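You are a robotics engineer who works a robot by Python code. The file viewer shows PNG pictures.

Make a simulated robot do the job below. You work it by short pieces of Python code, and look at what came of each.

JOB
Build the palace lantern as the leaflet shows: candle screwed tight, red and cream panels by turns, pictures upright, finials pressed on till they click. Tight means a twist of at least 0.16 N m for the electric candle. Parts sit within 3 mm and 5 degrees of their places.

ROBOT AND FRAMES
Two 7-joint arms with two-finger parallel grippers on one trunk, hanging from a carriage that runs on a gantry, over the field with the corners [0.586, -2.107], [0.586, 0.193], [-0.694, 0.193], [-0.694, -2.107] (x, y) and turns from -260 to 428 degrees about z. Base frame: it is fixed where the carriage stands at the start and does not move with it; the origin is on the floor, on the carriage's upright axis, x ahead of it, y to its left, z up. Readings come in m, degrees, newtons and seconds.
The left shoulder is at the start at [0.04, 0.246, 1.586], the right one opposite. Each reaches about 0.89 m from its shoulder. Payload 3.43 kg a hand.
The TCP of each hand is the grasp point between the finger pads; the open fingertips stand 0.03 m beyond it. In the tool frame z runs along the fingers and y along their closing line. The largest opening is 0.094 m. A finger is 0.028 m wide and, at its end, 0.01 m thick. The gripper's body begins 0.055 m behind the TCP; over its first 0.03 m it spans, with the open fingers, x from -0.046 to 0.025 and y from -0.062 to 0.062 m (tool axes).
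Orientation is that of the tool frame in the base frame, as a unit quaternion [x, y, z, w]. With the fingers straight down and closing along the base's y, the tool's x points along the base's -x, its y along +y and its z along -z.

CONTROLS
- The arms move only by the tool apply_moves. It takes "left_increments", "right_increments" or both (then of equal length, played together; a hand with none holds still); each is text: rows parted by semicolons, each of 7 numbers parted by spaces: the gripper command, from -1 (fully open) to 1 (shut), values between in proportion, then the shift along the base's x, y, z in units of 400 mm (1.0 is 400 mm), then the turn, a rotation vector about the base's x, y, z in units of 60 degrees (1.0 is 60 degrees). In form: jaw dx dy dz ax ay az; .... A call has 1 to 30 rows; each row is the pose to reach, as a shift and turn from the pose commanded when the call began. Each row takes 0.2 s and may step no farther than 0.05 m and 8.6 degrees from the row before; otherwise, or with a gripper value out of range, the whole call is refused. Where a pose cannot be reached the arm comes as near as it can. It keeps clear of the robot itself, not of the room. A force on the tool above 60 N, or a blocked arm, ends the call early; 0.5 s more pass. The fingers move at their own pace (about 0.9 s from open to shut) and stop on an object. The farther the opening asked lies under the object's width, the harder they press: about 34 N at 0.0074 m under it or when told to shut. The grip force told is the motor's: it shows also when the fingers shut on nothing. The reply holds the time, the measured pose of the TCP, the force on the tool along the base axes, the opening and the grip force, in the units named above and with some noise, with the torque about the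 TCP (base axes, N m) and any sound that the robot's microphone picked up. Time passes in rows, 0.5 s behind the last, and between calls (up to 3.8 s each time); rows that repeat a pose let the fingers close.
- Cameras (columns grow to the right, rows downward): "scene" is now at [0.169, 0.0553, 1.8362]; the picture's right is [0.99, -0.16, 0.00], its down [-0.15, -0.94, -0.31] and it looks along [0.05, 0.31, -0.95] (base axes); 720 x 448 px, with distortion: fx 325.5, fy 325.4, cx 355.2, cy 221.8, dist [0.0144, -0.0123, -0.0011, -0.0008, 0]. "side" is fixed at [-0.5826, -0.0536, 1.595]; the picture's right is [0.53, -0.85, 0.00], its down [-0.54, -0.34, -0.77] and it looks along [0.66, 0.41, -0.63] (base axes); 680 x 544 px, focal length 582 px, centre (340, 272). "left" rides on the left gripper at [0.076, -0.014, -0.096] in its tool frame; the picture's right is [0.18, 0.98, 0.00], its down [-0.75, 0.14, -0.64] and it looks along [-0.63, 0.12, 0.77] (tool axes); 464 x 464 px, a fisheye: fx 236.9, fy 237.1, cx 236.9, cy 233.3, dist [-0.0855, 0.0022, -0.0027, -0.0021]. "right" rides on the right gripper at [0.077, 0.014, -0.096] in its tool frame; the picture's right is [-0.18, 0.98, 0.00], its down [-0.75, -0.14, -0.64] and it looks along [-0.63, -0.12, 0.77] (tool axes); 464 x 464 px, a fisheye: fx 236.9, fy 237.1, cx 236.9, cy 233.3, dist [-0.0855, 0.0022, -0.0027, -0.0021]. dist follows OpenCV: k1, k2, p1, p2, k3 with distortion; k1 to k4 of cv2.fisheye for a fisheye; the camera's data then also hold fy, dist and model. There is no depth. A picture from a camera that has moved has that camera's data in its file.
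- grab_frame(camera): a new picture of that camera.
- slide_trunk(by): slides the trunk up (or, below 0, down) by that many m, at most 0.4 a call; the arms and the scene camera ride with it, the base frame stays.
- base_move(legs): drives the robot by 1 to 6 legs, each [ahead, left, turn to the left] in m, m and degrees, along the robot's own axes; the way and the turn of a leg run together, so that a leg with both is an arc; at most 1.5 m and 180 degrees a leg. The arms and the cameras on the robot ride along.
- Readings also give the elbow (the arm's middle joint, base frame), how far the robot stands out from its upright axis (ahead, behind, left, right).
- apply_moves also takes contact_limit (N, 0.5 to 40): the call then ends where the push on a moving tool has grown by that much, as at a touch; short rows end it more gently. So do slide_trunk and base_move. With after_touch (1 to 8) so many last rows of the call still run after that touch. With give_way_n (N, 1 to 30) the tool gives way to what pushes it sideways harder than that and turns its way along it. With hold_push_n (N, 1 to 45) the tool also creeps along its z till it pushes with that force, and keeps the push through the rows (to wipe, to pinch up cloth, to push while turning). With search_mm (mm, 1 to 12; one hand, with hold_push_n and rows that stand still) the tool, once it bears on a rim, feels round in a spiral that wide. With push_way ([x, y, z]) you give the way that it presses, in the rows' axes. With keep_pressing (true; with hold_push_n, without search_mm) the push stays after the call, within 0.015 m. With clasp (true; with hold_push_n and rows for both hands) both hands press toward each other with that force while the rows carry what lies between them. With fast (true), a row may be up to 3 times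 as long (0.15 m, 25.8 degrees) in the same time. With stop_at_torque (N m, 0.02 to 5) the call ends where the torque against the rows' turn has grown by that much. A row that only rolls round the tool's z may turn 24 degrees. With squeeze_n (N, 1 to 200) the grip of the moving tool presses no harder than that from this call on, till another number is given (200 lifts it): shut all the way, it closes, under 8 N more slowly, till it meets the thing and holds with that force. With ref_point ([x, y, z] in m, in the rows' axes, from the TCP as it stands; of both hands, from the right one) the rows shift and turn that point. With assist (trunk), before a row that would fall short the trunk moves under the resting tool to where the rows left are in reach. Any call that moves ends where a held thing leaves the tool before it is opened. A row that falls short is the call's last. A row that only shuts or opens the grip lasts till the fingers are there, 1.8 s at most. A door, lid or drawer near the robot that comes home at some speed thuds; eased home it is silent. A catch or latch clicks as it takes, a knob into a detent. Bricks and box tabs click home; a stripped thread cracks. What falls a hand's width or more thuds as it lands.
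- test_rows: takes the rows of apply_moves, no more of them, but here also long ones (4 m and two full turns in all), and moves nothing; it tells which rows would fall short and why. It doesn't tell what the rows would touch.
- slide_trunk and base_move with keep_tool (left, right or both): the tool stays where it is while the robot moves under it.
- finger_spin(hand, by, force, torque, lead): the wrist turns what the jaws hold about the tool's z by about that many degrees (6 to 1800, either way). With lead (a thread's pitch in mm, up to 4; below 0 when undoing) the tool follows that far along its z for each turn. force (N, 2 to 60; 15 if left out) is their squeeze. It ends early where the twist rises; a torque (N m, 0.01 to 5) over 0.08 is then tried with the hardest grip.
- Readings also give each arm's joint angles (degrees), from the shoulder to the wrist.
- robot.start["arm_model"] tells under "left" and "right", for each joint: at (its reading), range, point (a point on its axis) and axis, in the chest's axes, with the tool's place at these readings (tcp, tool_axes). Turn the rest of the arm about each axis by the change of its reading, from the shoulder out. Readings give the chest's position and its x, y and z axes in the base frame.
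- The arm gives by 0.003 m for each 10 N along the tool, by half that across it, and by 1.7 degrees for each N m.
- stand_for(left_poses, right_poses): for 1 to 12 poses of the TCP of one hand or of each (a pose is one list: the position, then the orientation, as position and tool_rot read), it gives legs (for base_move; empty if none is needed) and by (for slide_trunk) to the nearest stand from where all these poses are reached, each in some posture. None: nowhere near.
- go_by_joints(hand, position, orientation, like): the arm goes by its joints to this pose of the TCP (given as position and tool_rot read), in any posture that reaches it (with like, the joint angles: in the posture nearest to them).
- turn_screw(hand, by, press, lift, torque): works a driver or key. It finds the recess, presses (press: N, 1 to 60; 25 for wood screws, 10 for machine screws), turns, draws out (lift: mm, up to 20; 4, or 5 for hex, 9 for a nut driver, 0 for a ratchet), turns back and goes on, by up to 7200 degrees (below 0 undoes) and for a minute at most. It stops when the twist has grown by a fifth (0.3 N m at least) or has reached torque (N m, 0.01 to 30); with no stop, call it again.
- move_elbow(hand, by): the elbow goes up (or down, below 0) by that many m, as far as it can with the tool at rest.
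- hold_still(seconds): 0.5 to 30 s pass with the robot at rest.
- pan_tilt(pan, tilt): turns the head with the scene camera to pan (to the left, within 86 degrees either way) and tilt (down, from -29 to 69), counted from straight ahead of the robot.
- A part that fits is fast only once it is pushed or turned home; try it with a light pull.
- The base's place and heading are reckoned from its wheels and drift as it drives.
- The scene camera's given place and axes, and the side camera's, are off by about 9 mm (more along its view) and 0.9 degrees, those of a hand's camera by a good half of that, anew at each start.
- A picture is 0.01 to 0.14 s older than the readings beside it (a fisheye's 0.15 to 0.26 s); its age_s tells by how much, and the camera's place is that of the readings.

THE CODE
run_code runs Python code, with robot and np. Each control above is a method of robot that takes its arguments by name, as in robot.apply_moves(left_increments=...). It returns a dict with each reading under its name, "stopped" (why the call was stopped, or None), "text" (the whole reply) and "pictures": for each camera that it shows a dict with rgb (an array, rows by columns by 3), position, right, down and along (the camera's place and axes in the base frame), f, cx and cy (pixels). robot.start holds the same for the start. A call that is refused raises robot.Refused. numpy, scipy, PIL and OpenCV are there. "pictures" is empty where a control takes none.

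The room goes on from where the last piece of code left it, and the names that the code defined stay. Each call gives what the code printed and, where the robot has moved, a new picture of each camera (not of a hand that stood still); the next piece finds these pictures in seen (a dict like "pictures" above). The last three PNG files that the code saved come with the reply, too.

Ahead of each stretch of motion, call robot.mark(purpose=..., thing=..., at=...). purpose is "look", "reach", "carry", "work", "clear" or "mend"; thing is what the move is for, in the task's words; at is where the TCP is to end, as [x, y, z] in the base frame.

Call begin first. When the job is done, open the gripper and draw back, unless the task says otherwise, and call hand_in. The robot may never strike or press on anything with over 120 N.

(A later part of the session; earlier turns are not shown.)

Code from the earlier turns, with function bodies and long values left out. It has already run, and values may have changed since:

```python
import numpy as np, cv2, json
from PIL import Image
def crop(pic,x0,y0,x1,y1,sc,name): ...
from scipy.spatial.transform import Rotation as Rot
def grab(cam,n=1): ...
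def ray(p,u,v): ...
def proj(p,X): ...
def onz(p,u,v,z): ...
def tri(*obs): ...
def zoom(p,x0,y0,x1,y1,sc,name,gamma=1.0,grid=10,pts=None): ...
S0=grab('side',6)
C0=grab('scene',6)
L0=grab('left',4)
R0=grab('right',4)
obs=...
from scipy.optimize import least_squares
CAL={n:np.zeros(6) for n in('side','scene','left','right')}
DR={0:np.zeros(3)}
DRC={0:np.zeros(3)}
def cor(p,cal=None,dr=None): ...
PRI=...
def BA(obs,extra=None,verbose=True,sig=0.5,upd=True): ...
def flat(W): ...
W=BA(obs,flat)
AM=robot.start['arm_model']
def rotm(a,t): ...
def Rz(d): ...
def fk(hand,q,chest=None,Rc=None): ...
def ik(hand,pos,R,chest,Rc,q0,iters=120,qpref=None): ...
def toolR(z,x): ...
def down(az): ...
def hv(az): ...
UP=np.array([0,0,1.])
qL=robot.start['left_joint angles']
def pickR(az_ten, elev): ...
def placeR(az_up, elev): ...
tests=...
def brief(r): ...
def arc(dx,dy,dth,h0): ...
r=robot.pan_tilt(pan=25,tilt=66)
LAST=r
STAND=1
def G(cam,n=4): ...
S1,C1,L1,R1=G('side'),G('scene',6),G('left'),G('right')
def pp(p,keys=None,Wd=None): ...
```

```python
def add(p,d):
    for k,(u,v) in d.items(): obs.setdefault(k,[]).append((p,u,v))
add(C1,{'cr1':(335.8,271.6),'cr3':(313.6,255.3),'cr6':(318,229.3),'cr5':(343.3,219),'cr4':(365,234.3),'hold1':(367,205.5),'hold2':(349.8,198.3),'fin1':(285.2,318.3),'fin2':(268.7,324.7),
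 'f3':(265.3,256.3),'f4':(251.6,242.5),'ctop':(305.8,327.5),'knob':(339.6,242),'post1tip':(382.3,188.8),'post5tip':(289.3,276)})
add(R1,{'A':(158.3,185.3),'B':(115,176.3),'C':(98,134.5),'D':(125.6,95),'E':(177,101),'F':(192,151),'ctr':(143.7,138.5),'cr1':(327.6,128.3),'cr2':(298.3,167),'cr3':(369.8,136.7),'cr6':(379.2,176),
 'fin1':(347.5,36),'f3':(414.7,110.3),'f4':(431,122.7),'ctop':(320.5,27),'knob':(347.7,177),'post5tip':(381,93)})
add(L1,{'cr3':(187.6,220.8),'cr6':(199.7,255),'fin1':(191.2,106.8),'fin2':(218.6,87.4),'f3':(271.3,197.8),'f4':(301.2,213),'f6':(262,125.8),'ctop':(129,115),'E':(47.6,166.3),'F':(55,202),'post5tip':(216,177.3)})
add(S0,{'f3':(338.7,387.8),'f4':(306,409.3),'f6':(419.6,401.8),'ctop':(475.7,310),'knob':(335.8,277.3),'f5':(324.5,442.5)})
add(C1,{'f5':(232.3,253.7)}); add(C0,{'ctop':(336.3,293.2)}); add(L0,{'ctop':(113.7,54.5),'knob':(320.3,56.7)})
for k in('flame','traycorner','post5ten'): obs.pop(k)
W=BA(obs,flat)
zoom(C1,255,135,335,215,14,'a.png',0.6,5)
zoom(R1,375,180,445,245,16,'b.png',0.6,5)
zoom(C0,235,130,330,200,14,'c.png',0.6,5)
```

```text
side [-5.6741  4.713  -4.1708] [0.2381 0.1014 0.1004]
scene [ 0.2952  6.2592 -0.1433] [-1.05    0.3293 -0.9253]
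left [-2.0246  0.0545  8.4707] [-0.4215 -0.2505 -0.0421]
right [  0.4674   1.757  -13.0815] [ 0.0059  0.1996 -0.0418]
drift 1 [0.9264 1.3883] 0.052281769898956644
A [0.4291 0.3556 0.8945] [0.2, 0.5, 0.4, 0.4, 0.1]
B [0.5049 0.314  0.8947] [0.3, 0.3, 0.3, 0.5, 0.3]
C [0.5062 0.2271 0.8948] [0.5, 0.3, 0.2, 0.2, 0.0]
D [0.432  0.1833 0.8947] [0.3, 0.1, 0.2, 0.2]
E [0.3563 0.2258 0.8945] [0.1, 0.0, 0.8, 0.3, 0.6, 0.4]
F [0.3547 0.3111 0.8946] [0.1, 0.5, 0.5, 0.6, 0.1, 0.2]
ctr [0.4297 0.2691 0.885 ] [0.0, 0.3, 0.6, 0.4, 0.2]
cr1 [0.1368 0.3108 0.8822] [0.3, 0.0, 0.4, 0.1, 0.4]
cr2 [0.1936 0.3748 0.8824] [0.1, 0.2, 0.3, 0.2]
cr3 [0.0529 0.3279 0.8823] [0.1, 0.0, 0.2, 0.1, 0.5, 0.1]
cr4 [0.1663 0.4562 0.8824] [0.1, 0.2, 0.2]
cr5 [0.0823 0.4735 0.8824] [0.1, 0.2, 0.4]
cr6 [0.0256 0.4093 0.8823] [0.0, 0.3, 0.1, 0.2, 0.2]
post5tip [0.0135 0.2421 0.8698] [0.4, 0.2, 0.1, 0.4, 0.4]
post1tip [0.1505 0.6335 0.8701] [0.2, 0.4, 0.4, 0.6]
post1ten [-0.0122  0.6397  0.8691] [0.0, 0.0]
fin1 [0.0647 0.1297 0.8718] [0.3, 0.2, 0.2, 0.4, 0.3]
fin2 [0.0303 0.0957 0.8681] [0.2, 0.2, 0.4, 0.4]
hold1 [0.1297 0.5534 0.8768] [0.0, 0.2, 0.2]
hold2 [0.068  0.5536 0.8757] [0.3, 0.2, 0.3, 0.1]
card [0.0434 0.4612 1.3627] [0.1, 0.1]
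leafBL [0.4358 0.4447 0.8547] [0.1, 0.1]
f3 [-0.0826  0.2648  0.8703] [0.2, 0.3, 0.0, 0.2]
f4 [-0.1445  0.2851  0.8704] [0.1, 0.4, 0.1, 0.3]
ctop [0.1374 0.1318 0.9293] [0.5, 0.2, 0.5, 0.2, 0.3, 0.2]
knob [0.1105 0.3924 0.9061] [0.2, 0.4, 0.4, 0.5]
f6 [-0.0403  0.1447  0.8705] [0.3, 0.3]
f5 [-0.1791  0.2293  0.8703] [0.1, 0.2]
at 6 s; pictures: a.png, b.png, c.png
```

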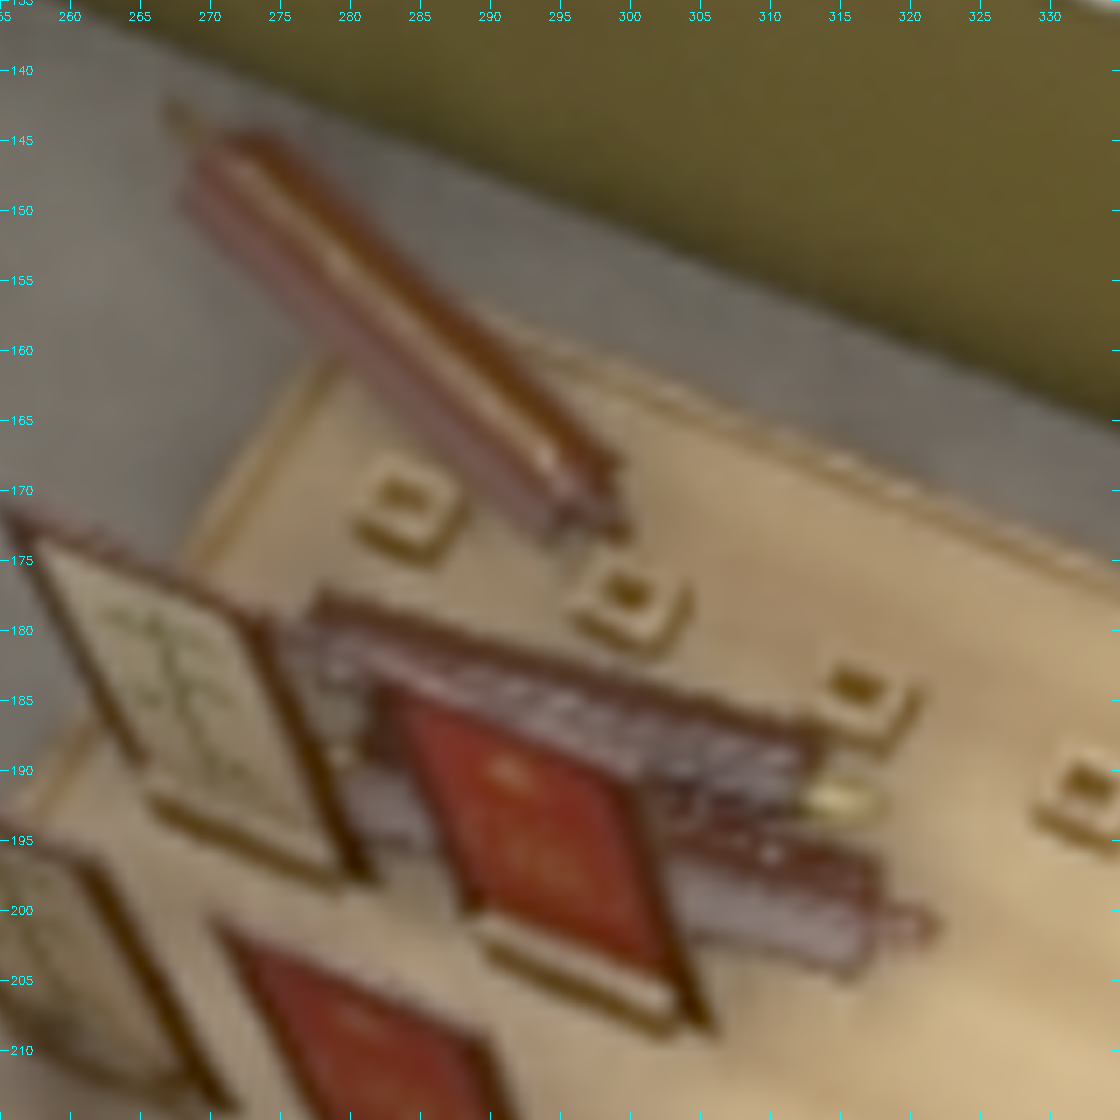

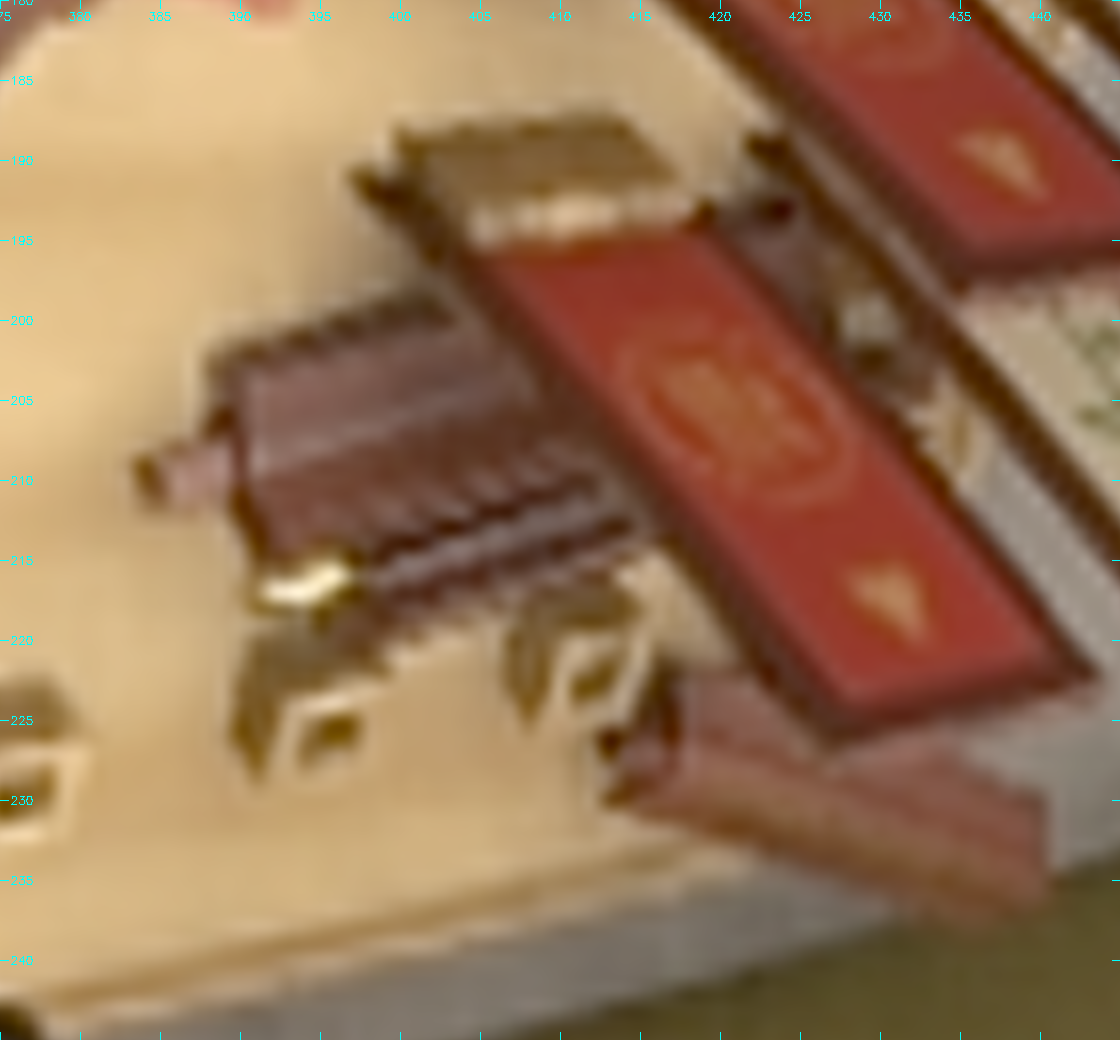

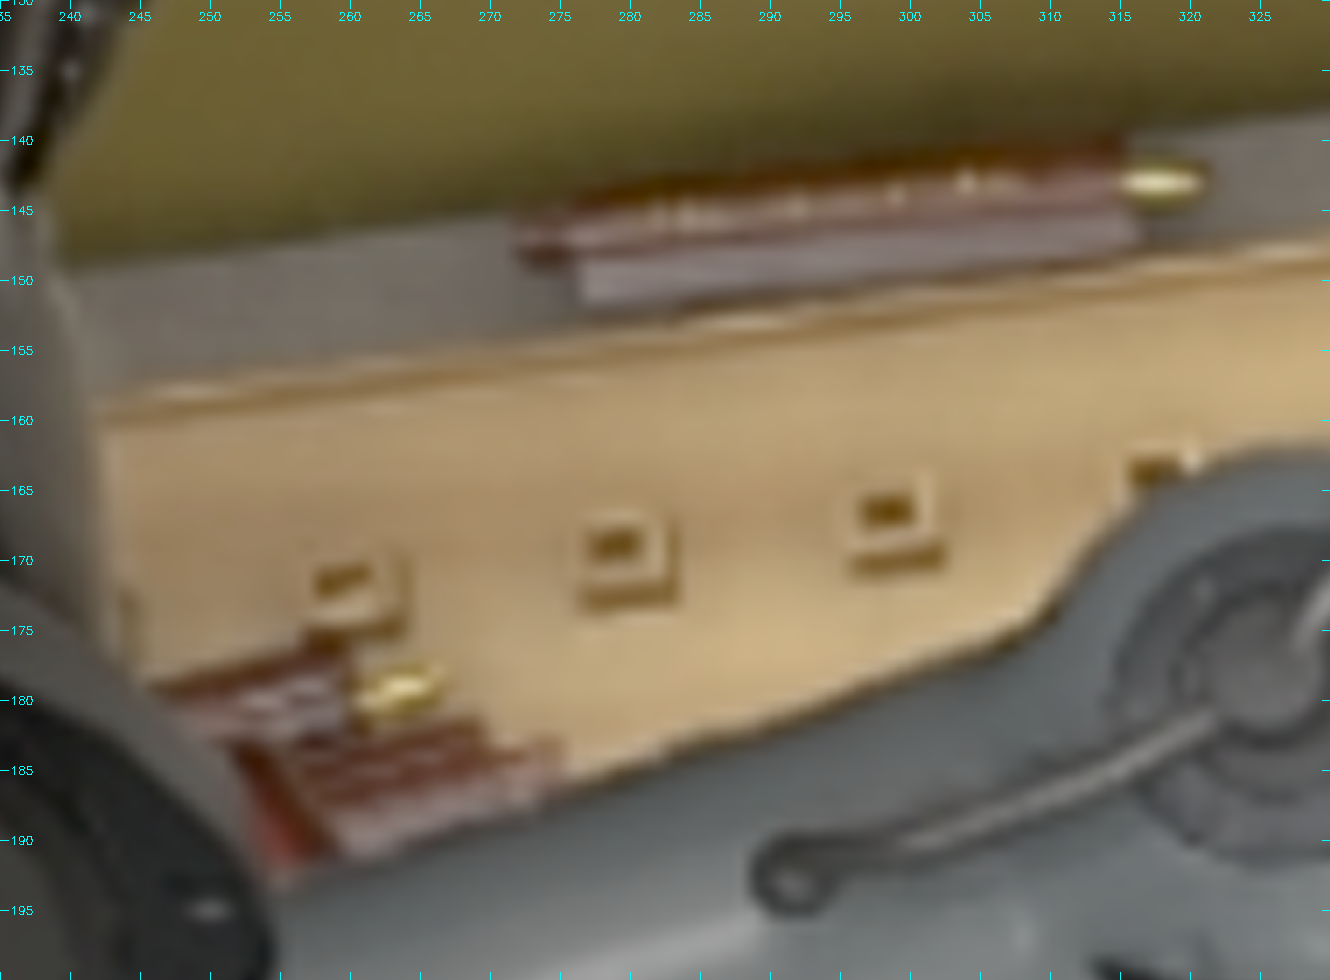

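```python
def pose(r,h): return np.array(r[h+'_position'],float),Rot.from_quat(r[h+'_tool_rot']).as_matrix()
for rr,pl,pr in((robot.start,L0,R0),(LAST,L1,R1)):
    for h,p in(('left',pl),('right',pr)):
        t,R=pose(rr,h); print(h,R.T@(p['position']-t),R.T@p['along'],R.T@p['right'])
def tips(p,h,rr,gap=0.094):
    t,R=pose(rr,h); X=[t+R@np.array([x,s*(gap/2+o),0.03]) for s in(-1,1) for x in(-.014,-.007,0,.007,.014) for o in(0,)]
    q=dict(p); q['stand']=0
    return proj(cor(q),X)
zoom(L0,100,140,380,300,5,'a.png',0.45,10,tips(L0,'left',robot.start))
zoom(R1,100,150,380,310,5,'b.png',0.45,10,tips(R1,'right',LAST))
zoom(S1,390,0,680,330,4,'c.png',0.55,10)
```

```text
left [ 0.0779 -0.0135 -0.0968] [-0.6319  0.1175  0.7661] [0.1831 0.9831 0.0002]
right [ 0.0752  0.014  -0.0972] [-0.6326 -0.1184  0.7654] [-0.185   0.9827 -0.0009]
left [ 0.0759 -0.0133 -0.0968] [-0.6286  0.1182  0.7687] [ 0.1831  0.9831 -0.0013]
right [ 0.0768  0.0139 -0.0954] [-0.6321 -0.1193  0.7657] [-0.1842  0.9829  0.0011]
at 6 s; pictures: a.png, b.png, c.png
```

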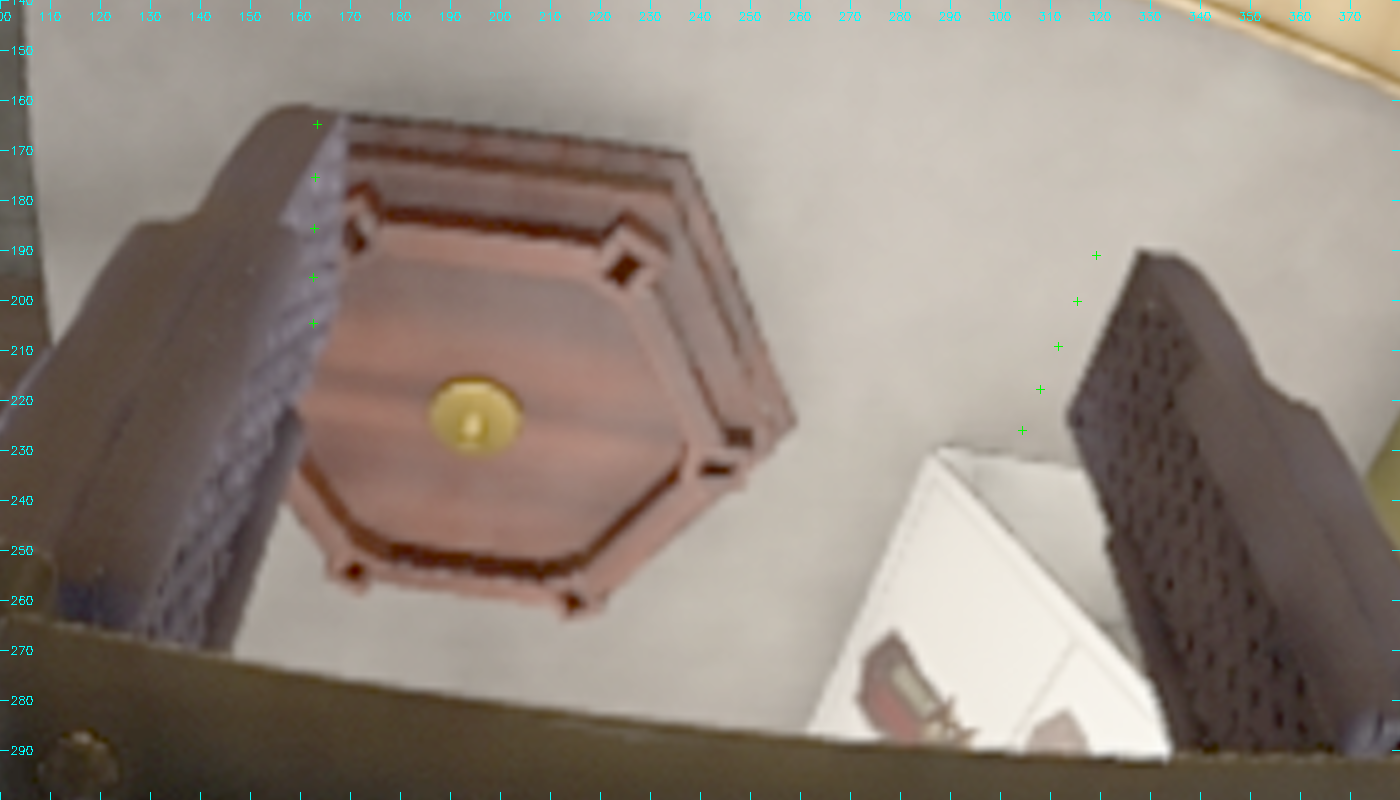

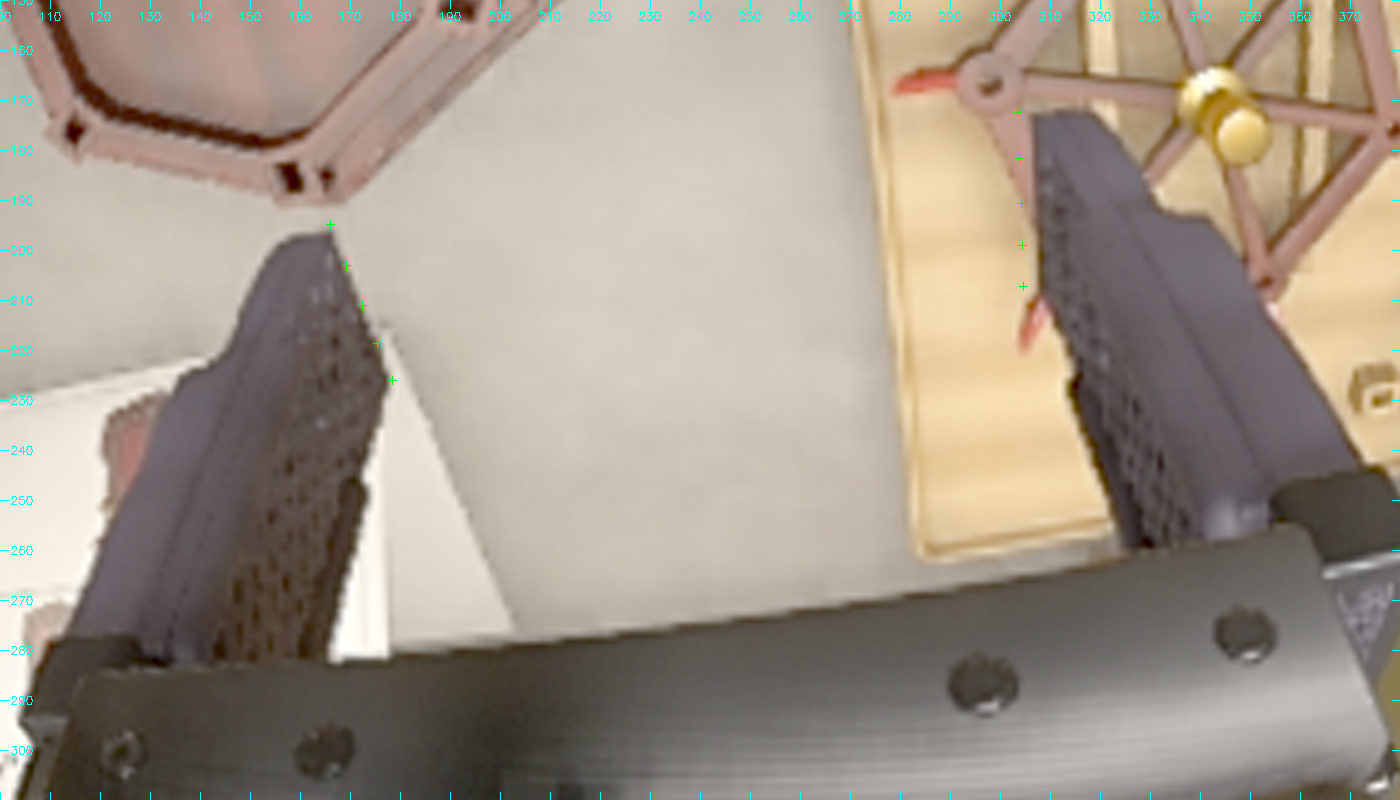

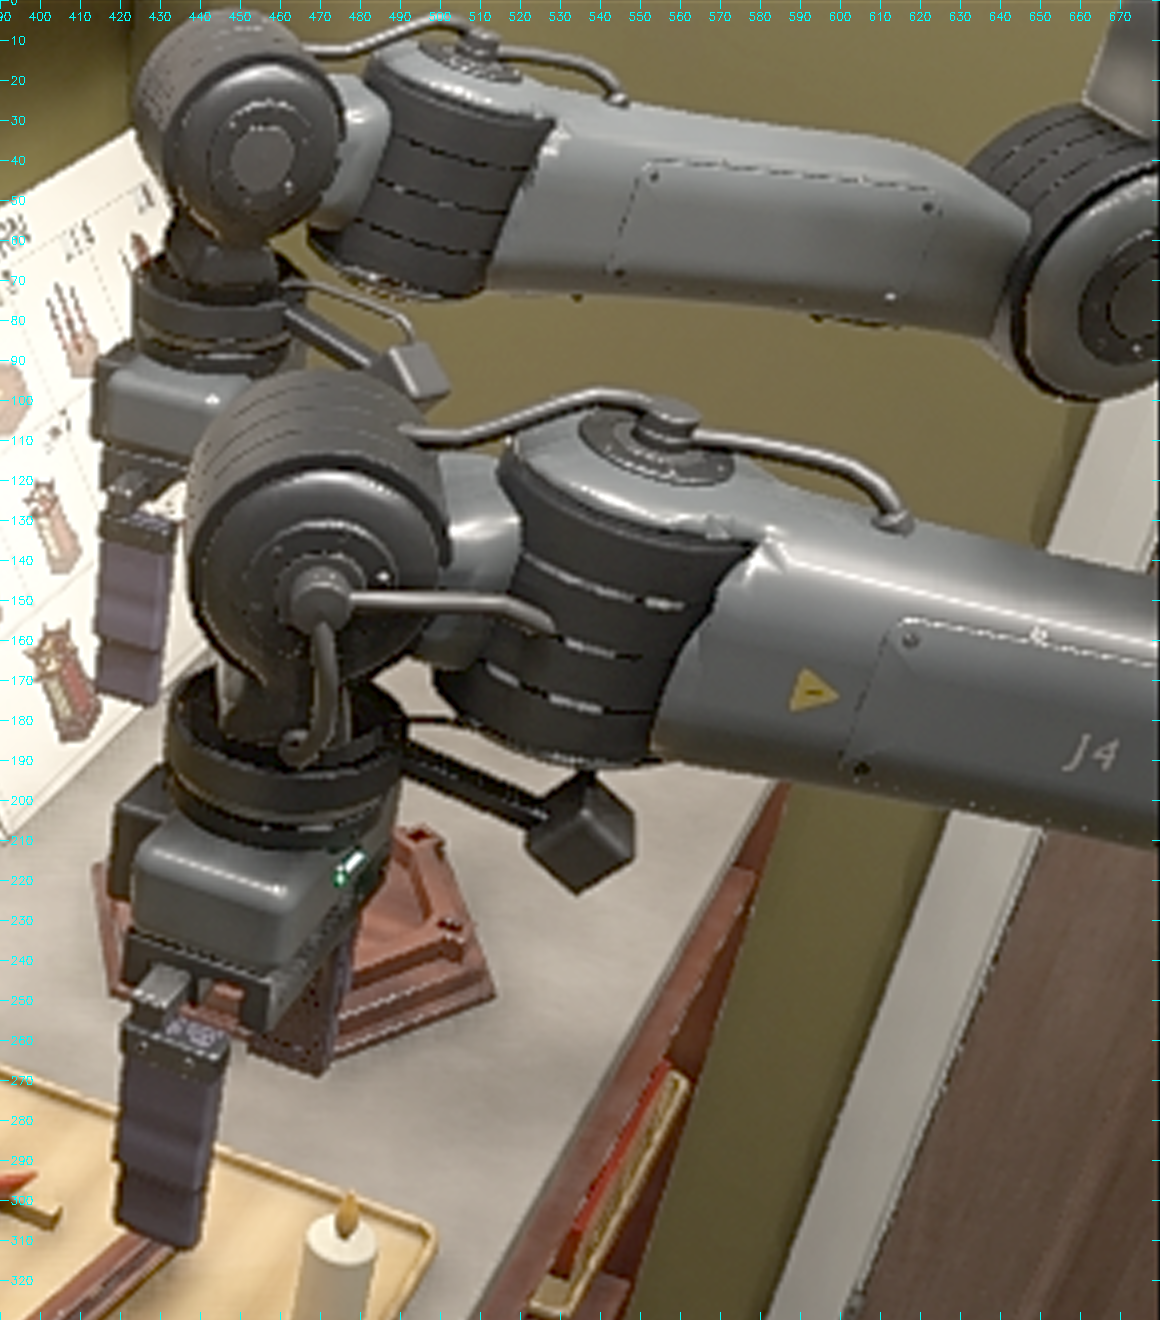

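```python
def mount(h):
    s=1 if h=='left' else -1
    a=np.array([-0.6315,0.118*s,0.7663]); r=np.array([0.1835*s,0.983,0]); a/=np.linalg.norm(a); r-=a*(r@a); r/=np.linalg.norm(r)
    return np.array([0.0764,-0.014*s,-0.0963]),np.stack([r,np.cross(a,r),a],1)
def setpose(p,t,R):
    m,M=mount(p['cam']); p['tcp']=t.copy(); p['Rt']=R.copy(); p['position']=t+R@m; p['right'],p['down'],p['along']=(R@M).T; return p
for rr,pl,pr in((robot.start,L0,R0),(LAST,L1,R1)):
    setpose(pl,*pose(rr,'left')); setpose(pr,*pose(rr,'right'))
def G(cam,n=4):
    p=grab(cam,n); p['cam']=cam; p['stand']=STAND
    if cam in('left','right'): setpose(p,*pose(LAST,cam))
    return p
def toolcam(p):
    q=dict(p); q['stand']=0; return setpose(q,np.zeros(3),np.eye(3))
TC={'left':toolcam(L0),'right':toolcam(R0)}
TIP={'left':[((.014,-.047,.03),(168.5,163)),((.014,.047,.03),(328,190)),((-.014,.047,.03),(313.3,223))],
     'right':[((.014,-.047,.03),(166,196.3)),((-.014,-.047,.03),(177.7,226)),((.014,.047,.03),(306,172.7)),((-.014,.047,.03),(307.5,207))]}
from scipy.sparse import lil_matrix
def BA(obs,extra=None,verbose=True,sig=0.4,upd=True,show=None):
    names=[k for k in obs if len(obs[k])>1]; cams=list(CAL); st=[k for k in DR if k!=0]
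    X0=np.array([tri(*[(cor(p),u,v) for p,u,v in obs[k]])[0] for k in names])
    views={}
    for i,k in enumerate(names):
        for p,u,v in obs[k]: views.setdefault(id(p),[p,[],[]]); views[id(p)][1].append(i); views[id(p)][2].append((u,v))
    V=list(views.values()); n1=24+3*len(st); n2=n1+6*len(V)
    x0=np.concatenate([CAL[c] for c in cams]+[DR[k] for k in st]+[np.zeros(6*len(V)),X0.ravel()])
    def un(x):
        cal={c:x[6*i:6*i+6] for i,c in enumerate(cams)}
        dr={0:np.zeros(3)}; dr.update({k:x[24+3*i:27+3*i] for i,k in enumerate(st)})
        return cal,dr,x[n1:n2].reshape(-1,6),x[n2:].reshape(-1,3)
    def res(x):
        cal,dr,pv,X=un(x); r=[]
        for j,(p,ii,uv) in enumerate(V):
            r.append(((proj(cor(p,{p['cam']:cal[p['cam']]+pv[j]},dr),X[ii])-np.array(uv))/sig).ravel())
            s=1e-5 if p['cam']=='side' else (1e-3 if p['cam']=='scene' else 3e-4)
            r.append(pv[j]/np.array([s]*3+[s*3]*3))
        for c in cams: r.append(cal[c]/np.array(PRI[c]))
        for k in st: r.append(dr[k]/np.array([.01,.01,.015]))
        for h in TIP:
            r.append(((proj(cor(TC[h],cal,dr),[a for a,b in TIP[h]])-np.array([b for a,b in TIP[h]]))/0.8).ravel())
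        if extra: r.append(np.ravel(extra(dict(zip(names,X)))))
        return np.concatenate(r)
    sol=least_squares(res,x0,x_scale=0.003,loss='soft_l1',f_scale=2,max_nfev=25)
    cal,dr,pv,X=un(sol.x)
    if upd: CAL.update({c:cal[c].copy() for c in cal}); DR.update({k:dr[k].copy() for k in dr})
    W=dict(zip(names,X))
    if verbose:
        for c in cams: print(c,cal[c][:3]*1000,np.degrees(cal[c][3:]))
        for k in st: print('drift',k,dr[k][:2]*1000,np.degrees(dr[k][2]))
        for h in TIP: print(h,(proj(cor(TC[h],cal,dr),[a for a,b in TIP[h]])-np.array([b for a,b in TIP[h]])).round(1).tolist())
        for k in (show or names): print(k,W[k],[round(float(np.linalg.norm(proj(cor(p,cal,dr),W[k])[0]-(u,v))),1) for p,u,v in obs[k]])
    return W
W=BA(obs,flat)
def ortho(p,x0,x1,y0,y1,z,res,name=None,gamma=0.6,step=0.02,pts=None):
    xs=np.arange(x0,x1,res); ys=np.arange(y1,y0,-res); XX,YY=np.meshgrid(xs,ys)
    uv=proj(cor(p),np.stack([XX.ravel(),YY.ravel(),np.full(XX.size,z)],1)).astype(np.float32)
    a=(255*(p['rgb']/255.)**gamma).astype(np.uint8)
    im=cv2.remap(a,uv[:,0].reshape(XX.shape),uv[:,1].reshape(XX.shape),cv2.INTER_CUBIC)
    H,Wd=im.shape[:2]
    for x in np.arange(np.ceil(x0/step)*step,x1,step):
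        u=int((x-x0)/res); cv2.line(im,(u,0),(u,8),(0,255,255),1); cv2.line(im,(u,H-8),(u,H),(0,255,255),1); cv2.putText(im,'%d'%round(x*1000),(u-14,20),0,0.38,(0,255,255),1)
    for y in np.arange(np.ceil(y0/step)*step,y1,step):
        v=int((y1-y)/res); cv2.line(im,(0,v),(8,v),(0,255,255),1); cv2.line(im,(Wd-8,v),(Wd,v),(0,255,255),1); cv2.putText(im,'%d'%round(y*1000),(10,v+4),0,0.38,(0,255,255),1)
    if pts is not None:
        for q in pts: cv2.drawMarker(im,(int(round((q[0]-x0)/res)),int(round((y1-q[1])/res))),(0,255,0),cv2.MARKER_CROSS,9,1)
    if name: Image.fromarray(im).save(name)
    return im
ortho(C1,-.34,.26,.08,.70,.868,.0005,'a.png');
ortho(S0,-.34,.26,.08,.70,.868,.0005,'b.png');
```

```text
side [-0.711   2.4404  8.0006] [0.1904 0.1252 0.3318]
scene [ 3.2241 11.4046  9.5108] [-0.8777  0.2775 -0.7116]
left [-6.0941 -0.1495 11.1653] [-0.3626 -0.1885  0.2056]
right [-1.0169  0.0465 -9.2882] [-0.0519  0.2226  0.2143]
drift 1 [ 1.2877 -2.2671] -0.012242205091003822
left [[0.3, -0.9], [-0.1, -0.5], [-0.9, 2.1]]
right [[-0.3, -0.8], [0.9, 1.2], [0.0, -0.6], [-0.4, 0.6]]
A [0.4286 0.3509 0.8951] [0.3, 0.5, 0.3, 0.1, 0.1]
B [0.5031 0.3095 0.8953] [0.4, 0.3, 0.2, 0.5, 0.4]
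C [0.504  0.2237 0.8954] [0.6, 0.4, 0.2, 0.2, 0.1]
D [0.4307 0.1806 0.8953] [0.6, 0.1, 0.3, 0.1]
E [0.3564 0.2227 0.895 ] [0.5, 0.1, 0.6, 0.7, 0.6, 0.3]
F [0.355  0.307  0.8953] [0.5, 0.4, 0.3, 0.4, 0.2, 0.2]
ctr [0.4288 0.2655 0.8857] [0.4, 0.3, 0.4, 0.1, 0.3]
cr1 [0.1399 0.3076 0.8836] [0.2, 0.1, 0.3, 0.1, 0.1]
cr2 [0.1962 0.3707 0.8838] [0.3, 0.1, 0.0, 0.4]
cr3 [0.057  0.3247 0.8837] [0.4, 0.1, 0.3, 0.1, 0.2, 0.3]
cr4 [0.1696 0.4512 0.8838] [0.1, 0.1, 0.2]
cr5 [0.0866 0.4687 0.8838] [0.1, 0.1, 0.4]
cr6 [0.0303 0.4053 0.8839] [0.0, 0.2, 0.1, 0.2, 0.4]
post5tip [0.0176 0.2399 0.8714] [0.2, 0.2, 0.1, 0.4, 0.2]
post1tip [0.1543 0.6265 0.8721] [0.2, 0.4, 0.5, 0.6]
post1ten [-0.0067  0.6329  0.8717] [0.3, 0.0]
fin1 [0.0679 0.1286 0.8733] [0.8, 0.2, 0.2, 0.1, 0.2]
fin2 [0.0338 0.095  0.8694] [0.7, 0.1, 0.3, 0.4]
hold1 [0.1337 0.5475 0.8785] [0.0, 0.2, 0.2]
hold2 [0.0725 0.5478 0.8776] [0.3, 0.3, 0.1, 0.1]
card [0.0482 0.4549 1.3593] [0.5, 0.1]
leafBL [0.4357 0.4391 0.8559] [0.2, 0.1]
f3 [-0.0774  0.2628  0.8721] [0.1, 0.2, 0.4, 0.2]
f4 [-0.1385  0.283   0.8724] [0.1, 0.3, 0.5, 0.2]
ctop [0.1399 0.1304 0.9297] [0.4, 0.7, 0.3, 0.2, 0.3, 0.3]
knob [0.1142 0.3883 0.9074] [0.2, 0.0, 0.4, 0.5]
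f6 [-0.0357  0.1436  0.8719] [0.2, 0.2]
f5 [-0.1727  0.228   0.872 ] [0.0, 0.1]
at 6 s; pictures: a.png, b.png
```

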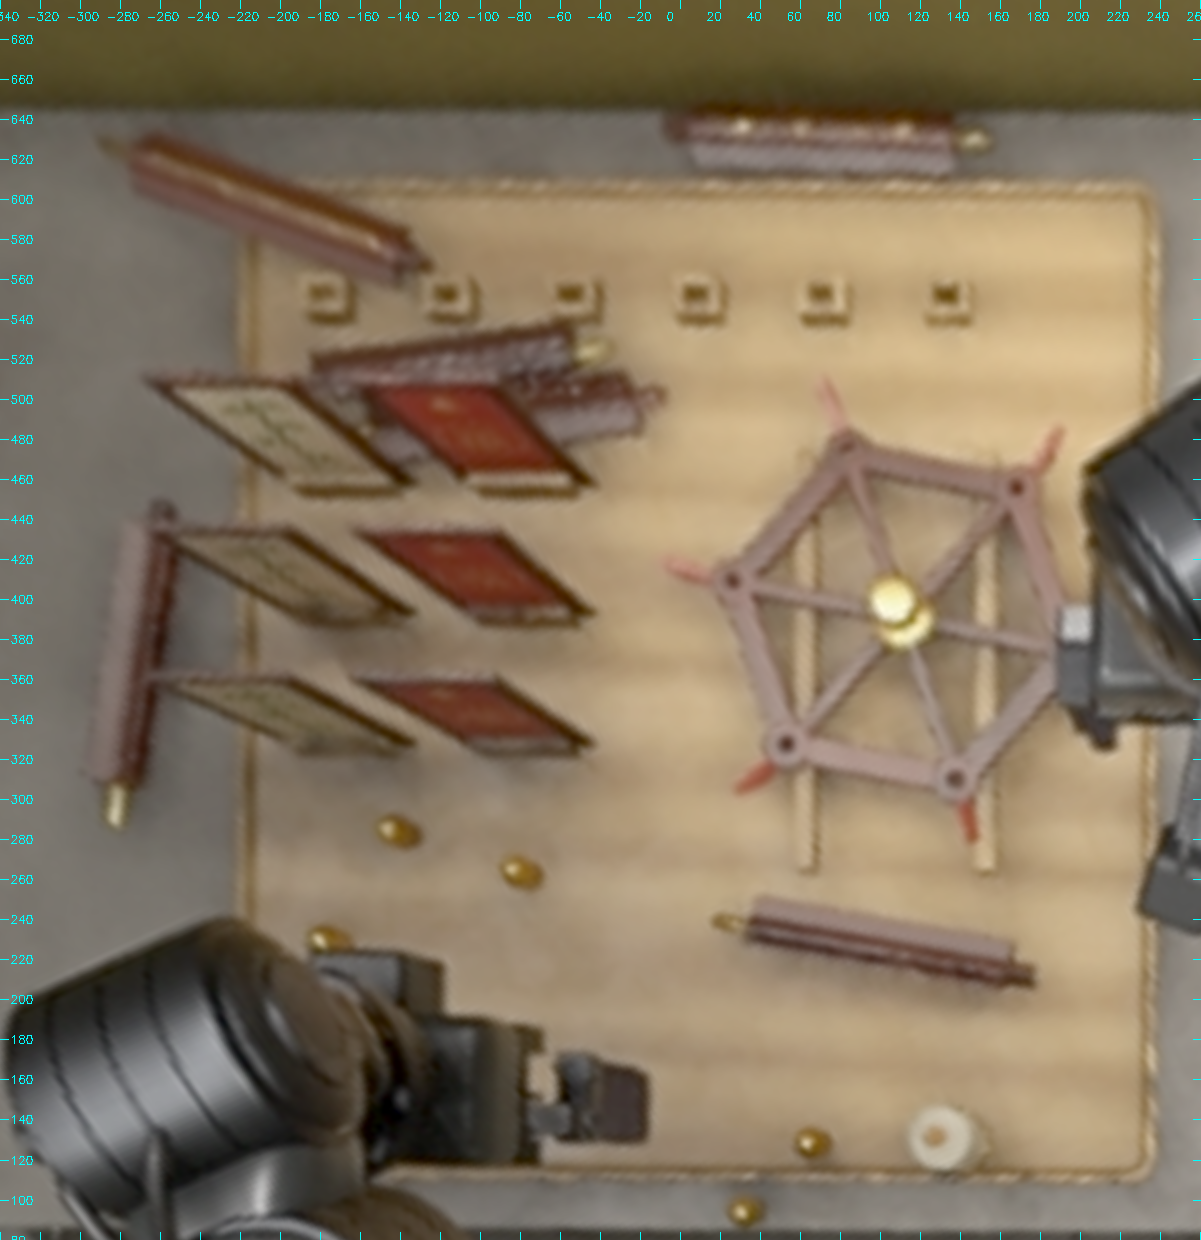

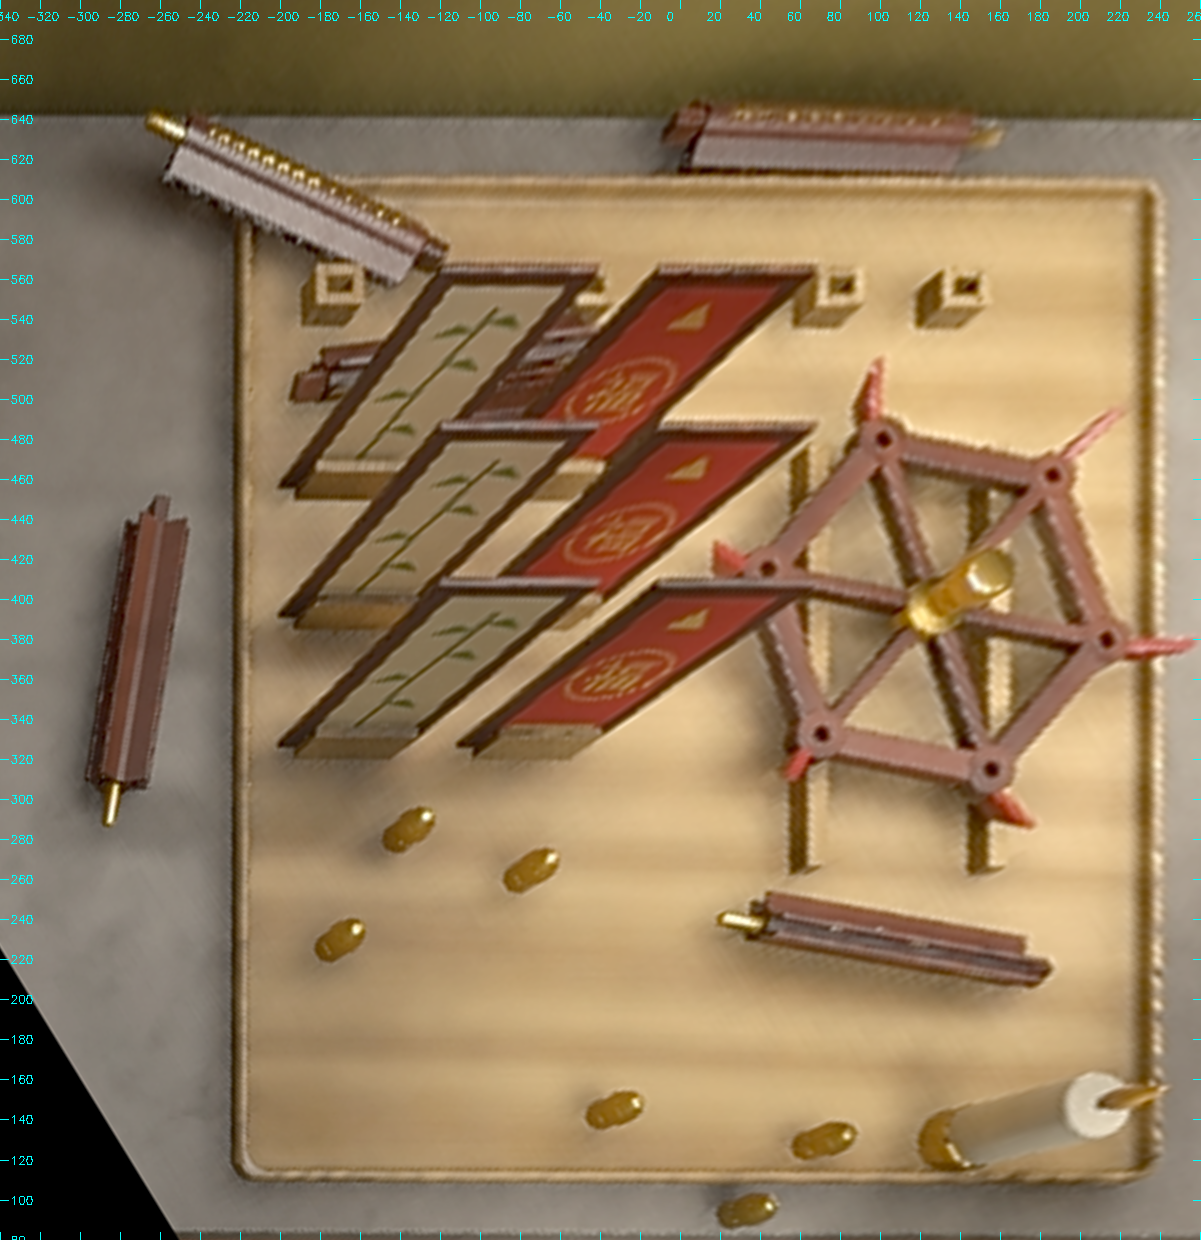

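```python
from scipy.spatial.transform import Slerp
def jaw(g): return float(np.clip(1-2*g/0.094,-1,1))
GAP={'left':0.094,'right':0.094}
def toRob(X):   # true(world) -> robot's reckoned frame
    d=DR[STAND]; c=DRC[STAND]; return Rz(-np.degrees(d[2]))@(np.array(X,float)-np.array([d[0],d[1],0])-c)+c
def toRobR(R): return Rz(-np.degrees(DR[STAND][2]))@R
def cur(h,r=None):
    t,R=pose(r or LAST,h); d=DR[STAND]; c=DRC[STAND]; Z=Rz(np.degrees(d[2]))
    return Z@(t-c)+c+np.array([d[0],d[1],0]),Z@R
def dense(h,wps,rnd=1.0,start=None):
    t0,R0=start or cur(h); P=[t0];Rs=[R0];g=[GAP[h]]
    for w in wps:
        P.append(np.array(w[0],float) if w[0] is not None else P[-1]); Rs.append(w[1] if len(w)>1 and w[1] is not None else Rs[-1]); g.append(w[2] if len(w)>2 and w[2] is not None else g[-1])
    P=np.array(P); RR=Rot.from_matrix(np.array(Rs))
    seg=[max(np.linalg.norm(P[i+1]-P[i])/0.05,np.degrees((RR[i+1]*RR[i].inv()).magnitude())/8.6,1e-3) for i in range(len(P)-1)]
    s=np.r_[0,np.cumsum(seg)]; u=np.linspace(0,s[-1],400)
    p=np.stack([np.interp(u,s,P[:,k]) for k in range(3)],1); q=Slerp(s,RR)(np.clip(u,0,s[-1])).as_quat(); gg=np.interp(u,s,g)
    for i in range(1,len(q)):
        if q[i]@q[i-1]<0: q[i]*=-1
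    k=int(rnd*0.5/s[-1]*400)
    if len(P)>2 and k>0:
        def sm(a):
            cs=np.r_[np.zeros((1,a.shape[1])),np.cumsum(a,0)]; i=np.arange(400); kk=np.minimum(k,np.minimum(i,399-i))
            return (cs[i+kk+1]-cs[i-kk])/(2*kk+1)[:,None]
        p=sm(p); q=sm(q); q/=np.linalg.norm(q,axis=1)[:,None]
    return p,Rot.from_quat(q),gg,s[-1]
def sample(D,n,ease=True):
    p,RR,gg,L=D; t=np.arange(1,n+1)/n
    if ease and n>2:
        a=min(0.3,1.5/n); b=min(0.4,2.5/n); tt=np.linspace(0,1,500); v=np.minimum(1,np.minimum((tt+0.2*a)/a,(1-tt+0.1*b)/b)); c=np.cumsum(v); c=(c-c[0])/(c[-1]-c[0]); t=np.interp(t,tt,c)
    x=t*399; P=np.stack([np.interp(x,np.arange(400),p[:,k]) for k in range(3)],1)
    return P,Slerp(np.arange(400),RR)(np.clip(x,0,399)),np.interp(x,np.arange(400),gg)
def rowsof(h,S,start=None):
    t0,R0=start or cur(h); P,RR,g=S; Z=Rz(-np.degrees(DR[STAND][2]))
    dp=(P-t0)@Z.T; rv=(RR*Rot.from_matrix(R0).inv()).as_rotvec()@Z.T
    return np.c_[[jaw(x) for x in g],dp/0.4,np.degrees(rv)/60]
def okrows(a):
    d=np.diff(np.r_[np.zeros((1,3)),a[:,1:4]],axis=0)*0.4
    RR=Rot.from_rotvec(np.radians(np.r_[np.zeros((1,3)),a[:,4:]]*60)); ang=np.degrees((RR[1:]*RR[:-1].inv()).magnitude())
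    return np.linalg.norm(d,axis=1).max()<0.0492 and ang.max()<8.45
def txt(a): return '; '.join(' '.join('%.5f'%x for x in r) for r in a)
def plan(left=None,right=None,n=None,rnd=1.0,ease=True,nmin=2):
    D={h:dense(h,w,rnd) for h,w in(('left',left),('right',right)) if w}
    m=n or nmin
    while True:
        S={h:sample(D[h],m,ease) for h in D}; A={h:rowsof(h,S[h]) for h in D}
        if all(okrows(a) for a in A.values()): break
        m+=1
    return S,A
def test(left=None,right=None,**k):
    S,A=plan(left,right,**k); n=len(next(iter(A.values())))
    idx=np.unique(np.linspace(0,n-1,min(n,30)).round().astype(int))
    r=robot.test_rows(**{h+'_increments':txt(a[idx]) for h,a in A.items()}); print('rows',n,r['text']); return S
def do(r):
    global LAST
    LAST=r; brief(r); return r
def move(left=None,right=None,n=None,rnd=1.0,ease=True,nmin=2,hold=0,**kw):
    S,A=plan(left,right,n,rnd,ease,nmin)
    if hold: A={h:np.r_[a,np.repeat(a[-1:],hold,0)] for h,a in A.items()}
    N=len(next(iter(A.values())))
    assert N<=30,N
    r=robot.apply_moves(**{h+'_increments':txt(a) for h,a in A.items()},**kw)
    for h in S: GAP[h]=float(S[h][2][-1])
    return do(r)
def tilt(az,deg): # fingers lean forward toward azimuth az by deg from vertical, camera on top/front
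    return pickR(az,90-deg)
robot.mark(purpose='reach',thing='electric candle',at=[0.14,0.13,0.922])
do(robot.slide_trunk(by=-0.12))
RW=[([0.45,0.24,1.03],),([0.63,0.20,0.97],tilt(160,55))]
LW=[([0.138,0.130,1.0],down(-90),0.06)]
RW=[([0.64,0.20,0.98],tilt(160,55))]
test(LW,RW);
```

```text
t 7.9 stopped: None
  left [-0.0066, 0.1405, 0.9972] [-0.701, 0.713, 0.0, 0.0] F [0.0, 0.1, 0.0] T [-0.02, 0.0, -0.01] gap 0.094 grip 0.0 q [-31.9, -3.0, 9.2, 130.7, 15.0, -99.1, -24.3]
  right [0.281, 0.2878, 1.0069] [-0.702, 0.712, 0.0, -0.001] F [-0.5, 0.3, 0.3] T [-0.02, -0.01, 0.01] gap 0.094 grip 0.2 q [7.7, -5.7, -37.7, 95.0, 0.7, -104.6, 37.4]
  robot x, y, heading: [0.3005, -0.1035, 89.1] | chest position: [0.3012, -0.1037, 1.4653]
rows 16 right hand would fall short: row 6, 7, 8, 9, 10, 11, 12, 13, 14, 15, 16 (row 6: the arm would meet the robot's body; short by 0.008 m and 3.0 degrees; another posture of the arm reaches the last pose; with assist the robot looks for a place from which the rows are in reach)
at 8 s; pictures: scene, right, left, side
```

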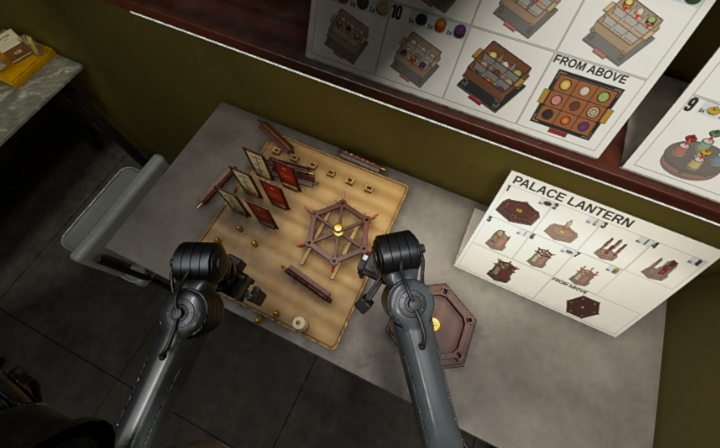

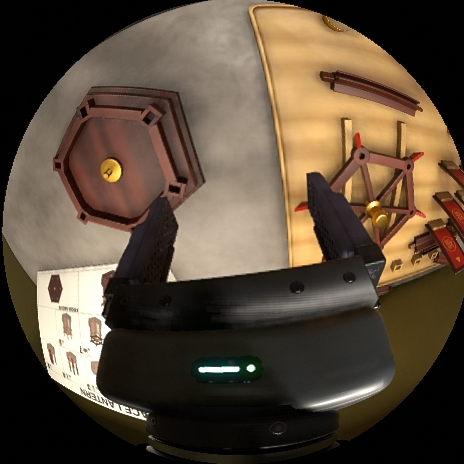

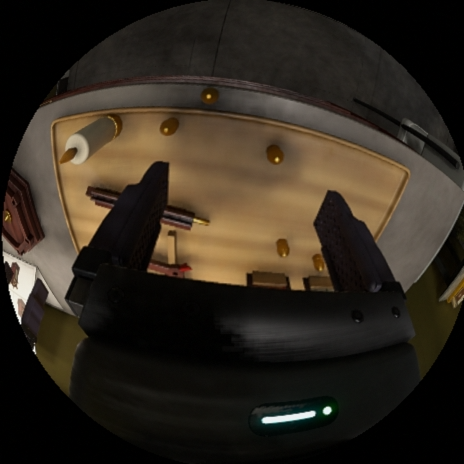

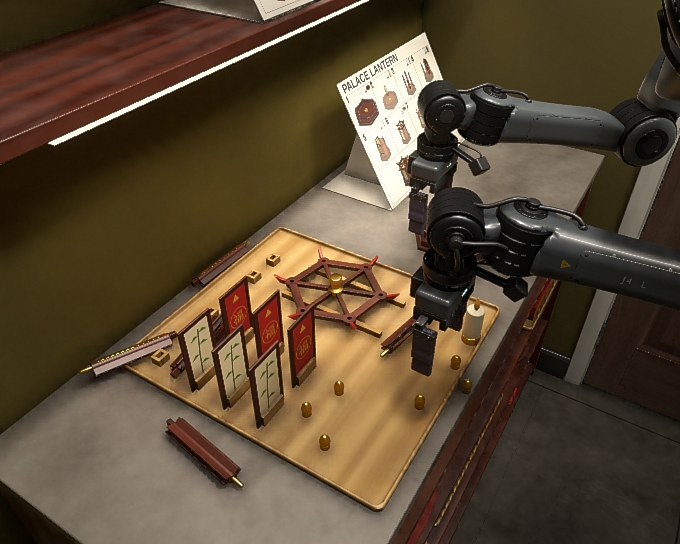

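```python
C2,L2,R2=G('scene',8),G('left'),G('right')
zoom(C2,460,165,720,340,5.5,'a.png',1.0,0)
zoom(R2,40,70,440,240,3.9,'b.png',0.7,10,pp(R2))
zoom(L2,40,80,340,280,5,'c.png',0.7,10,pp(L2))
```

```text
at 8 s; pictures: a.png, b.png, c.png
```

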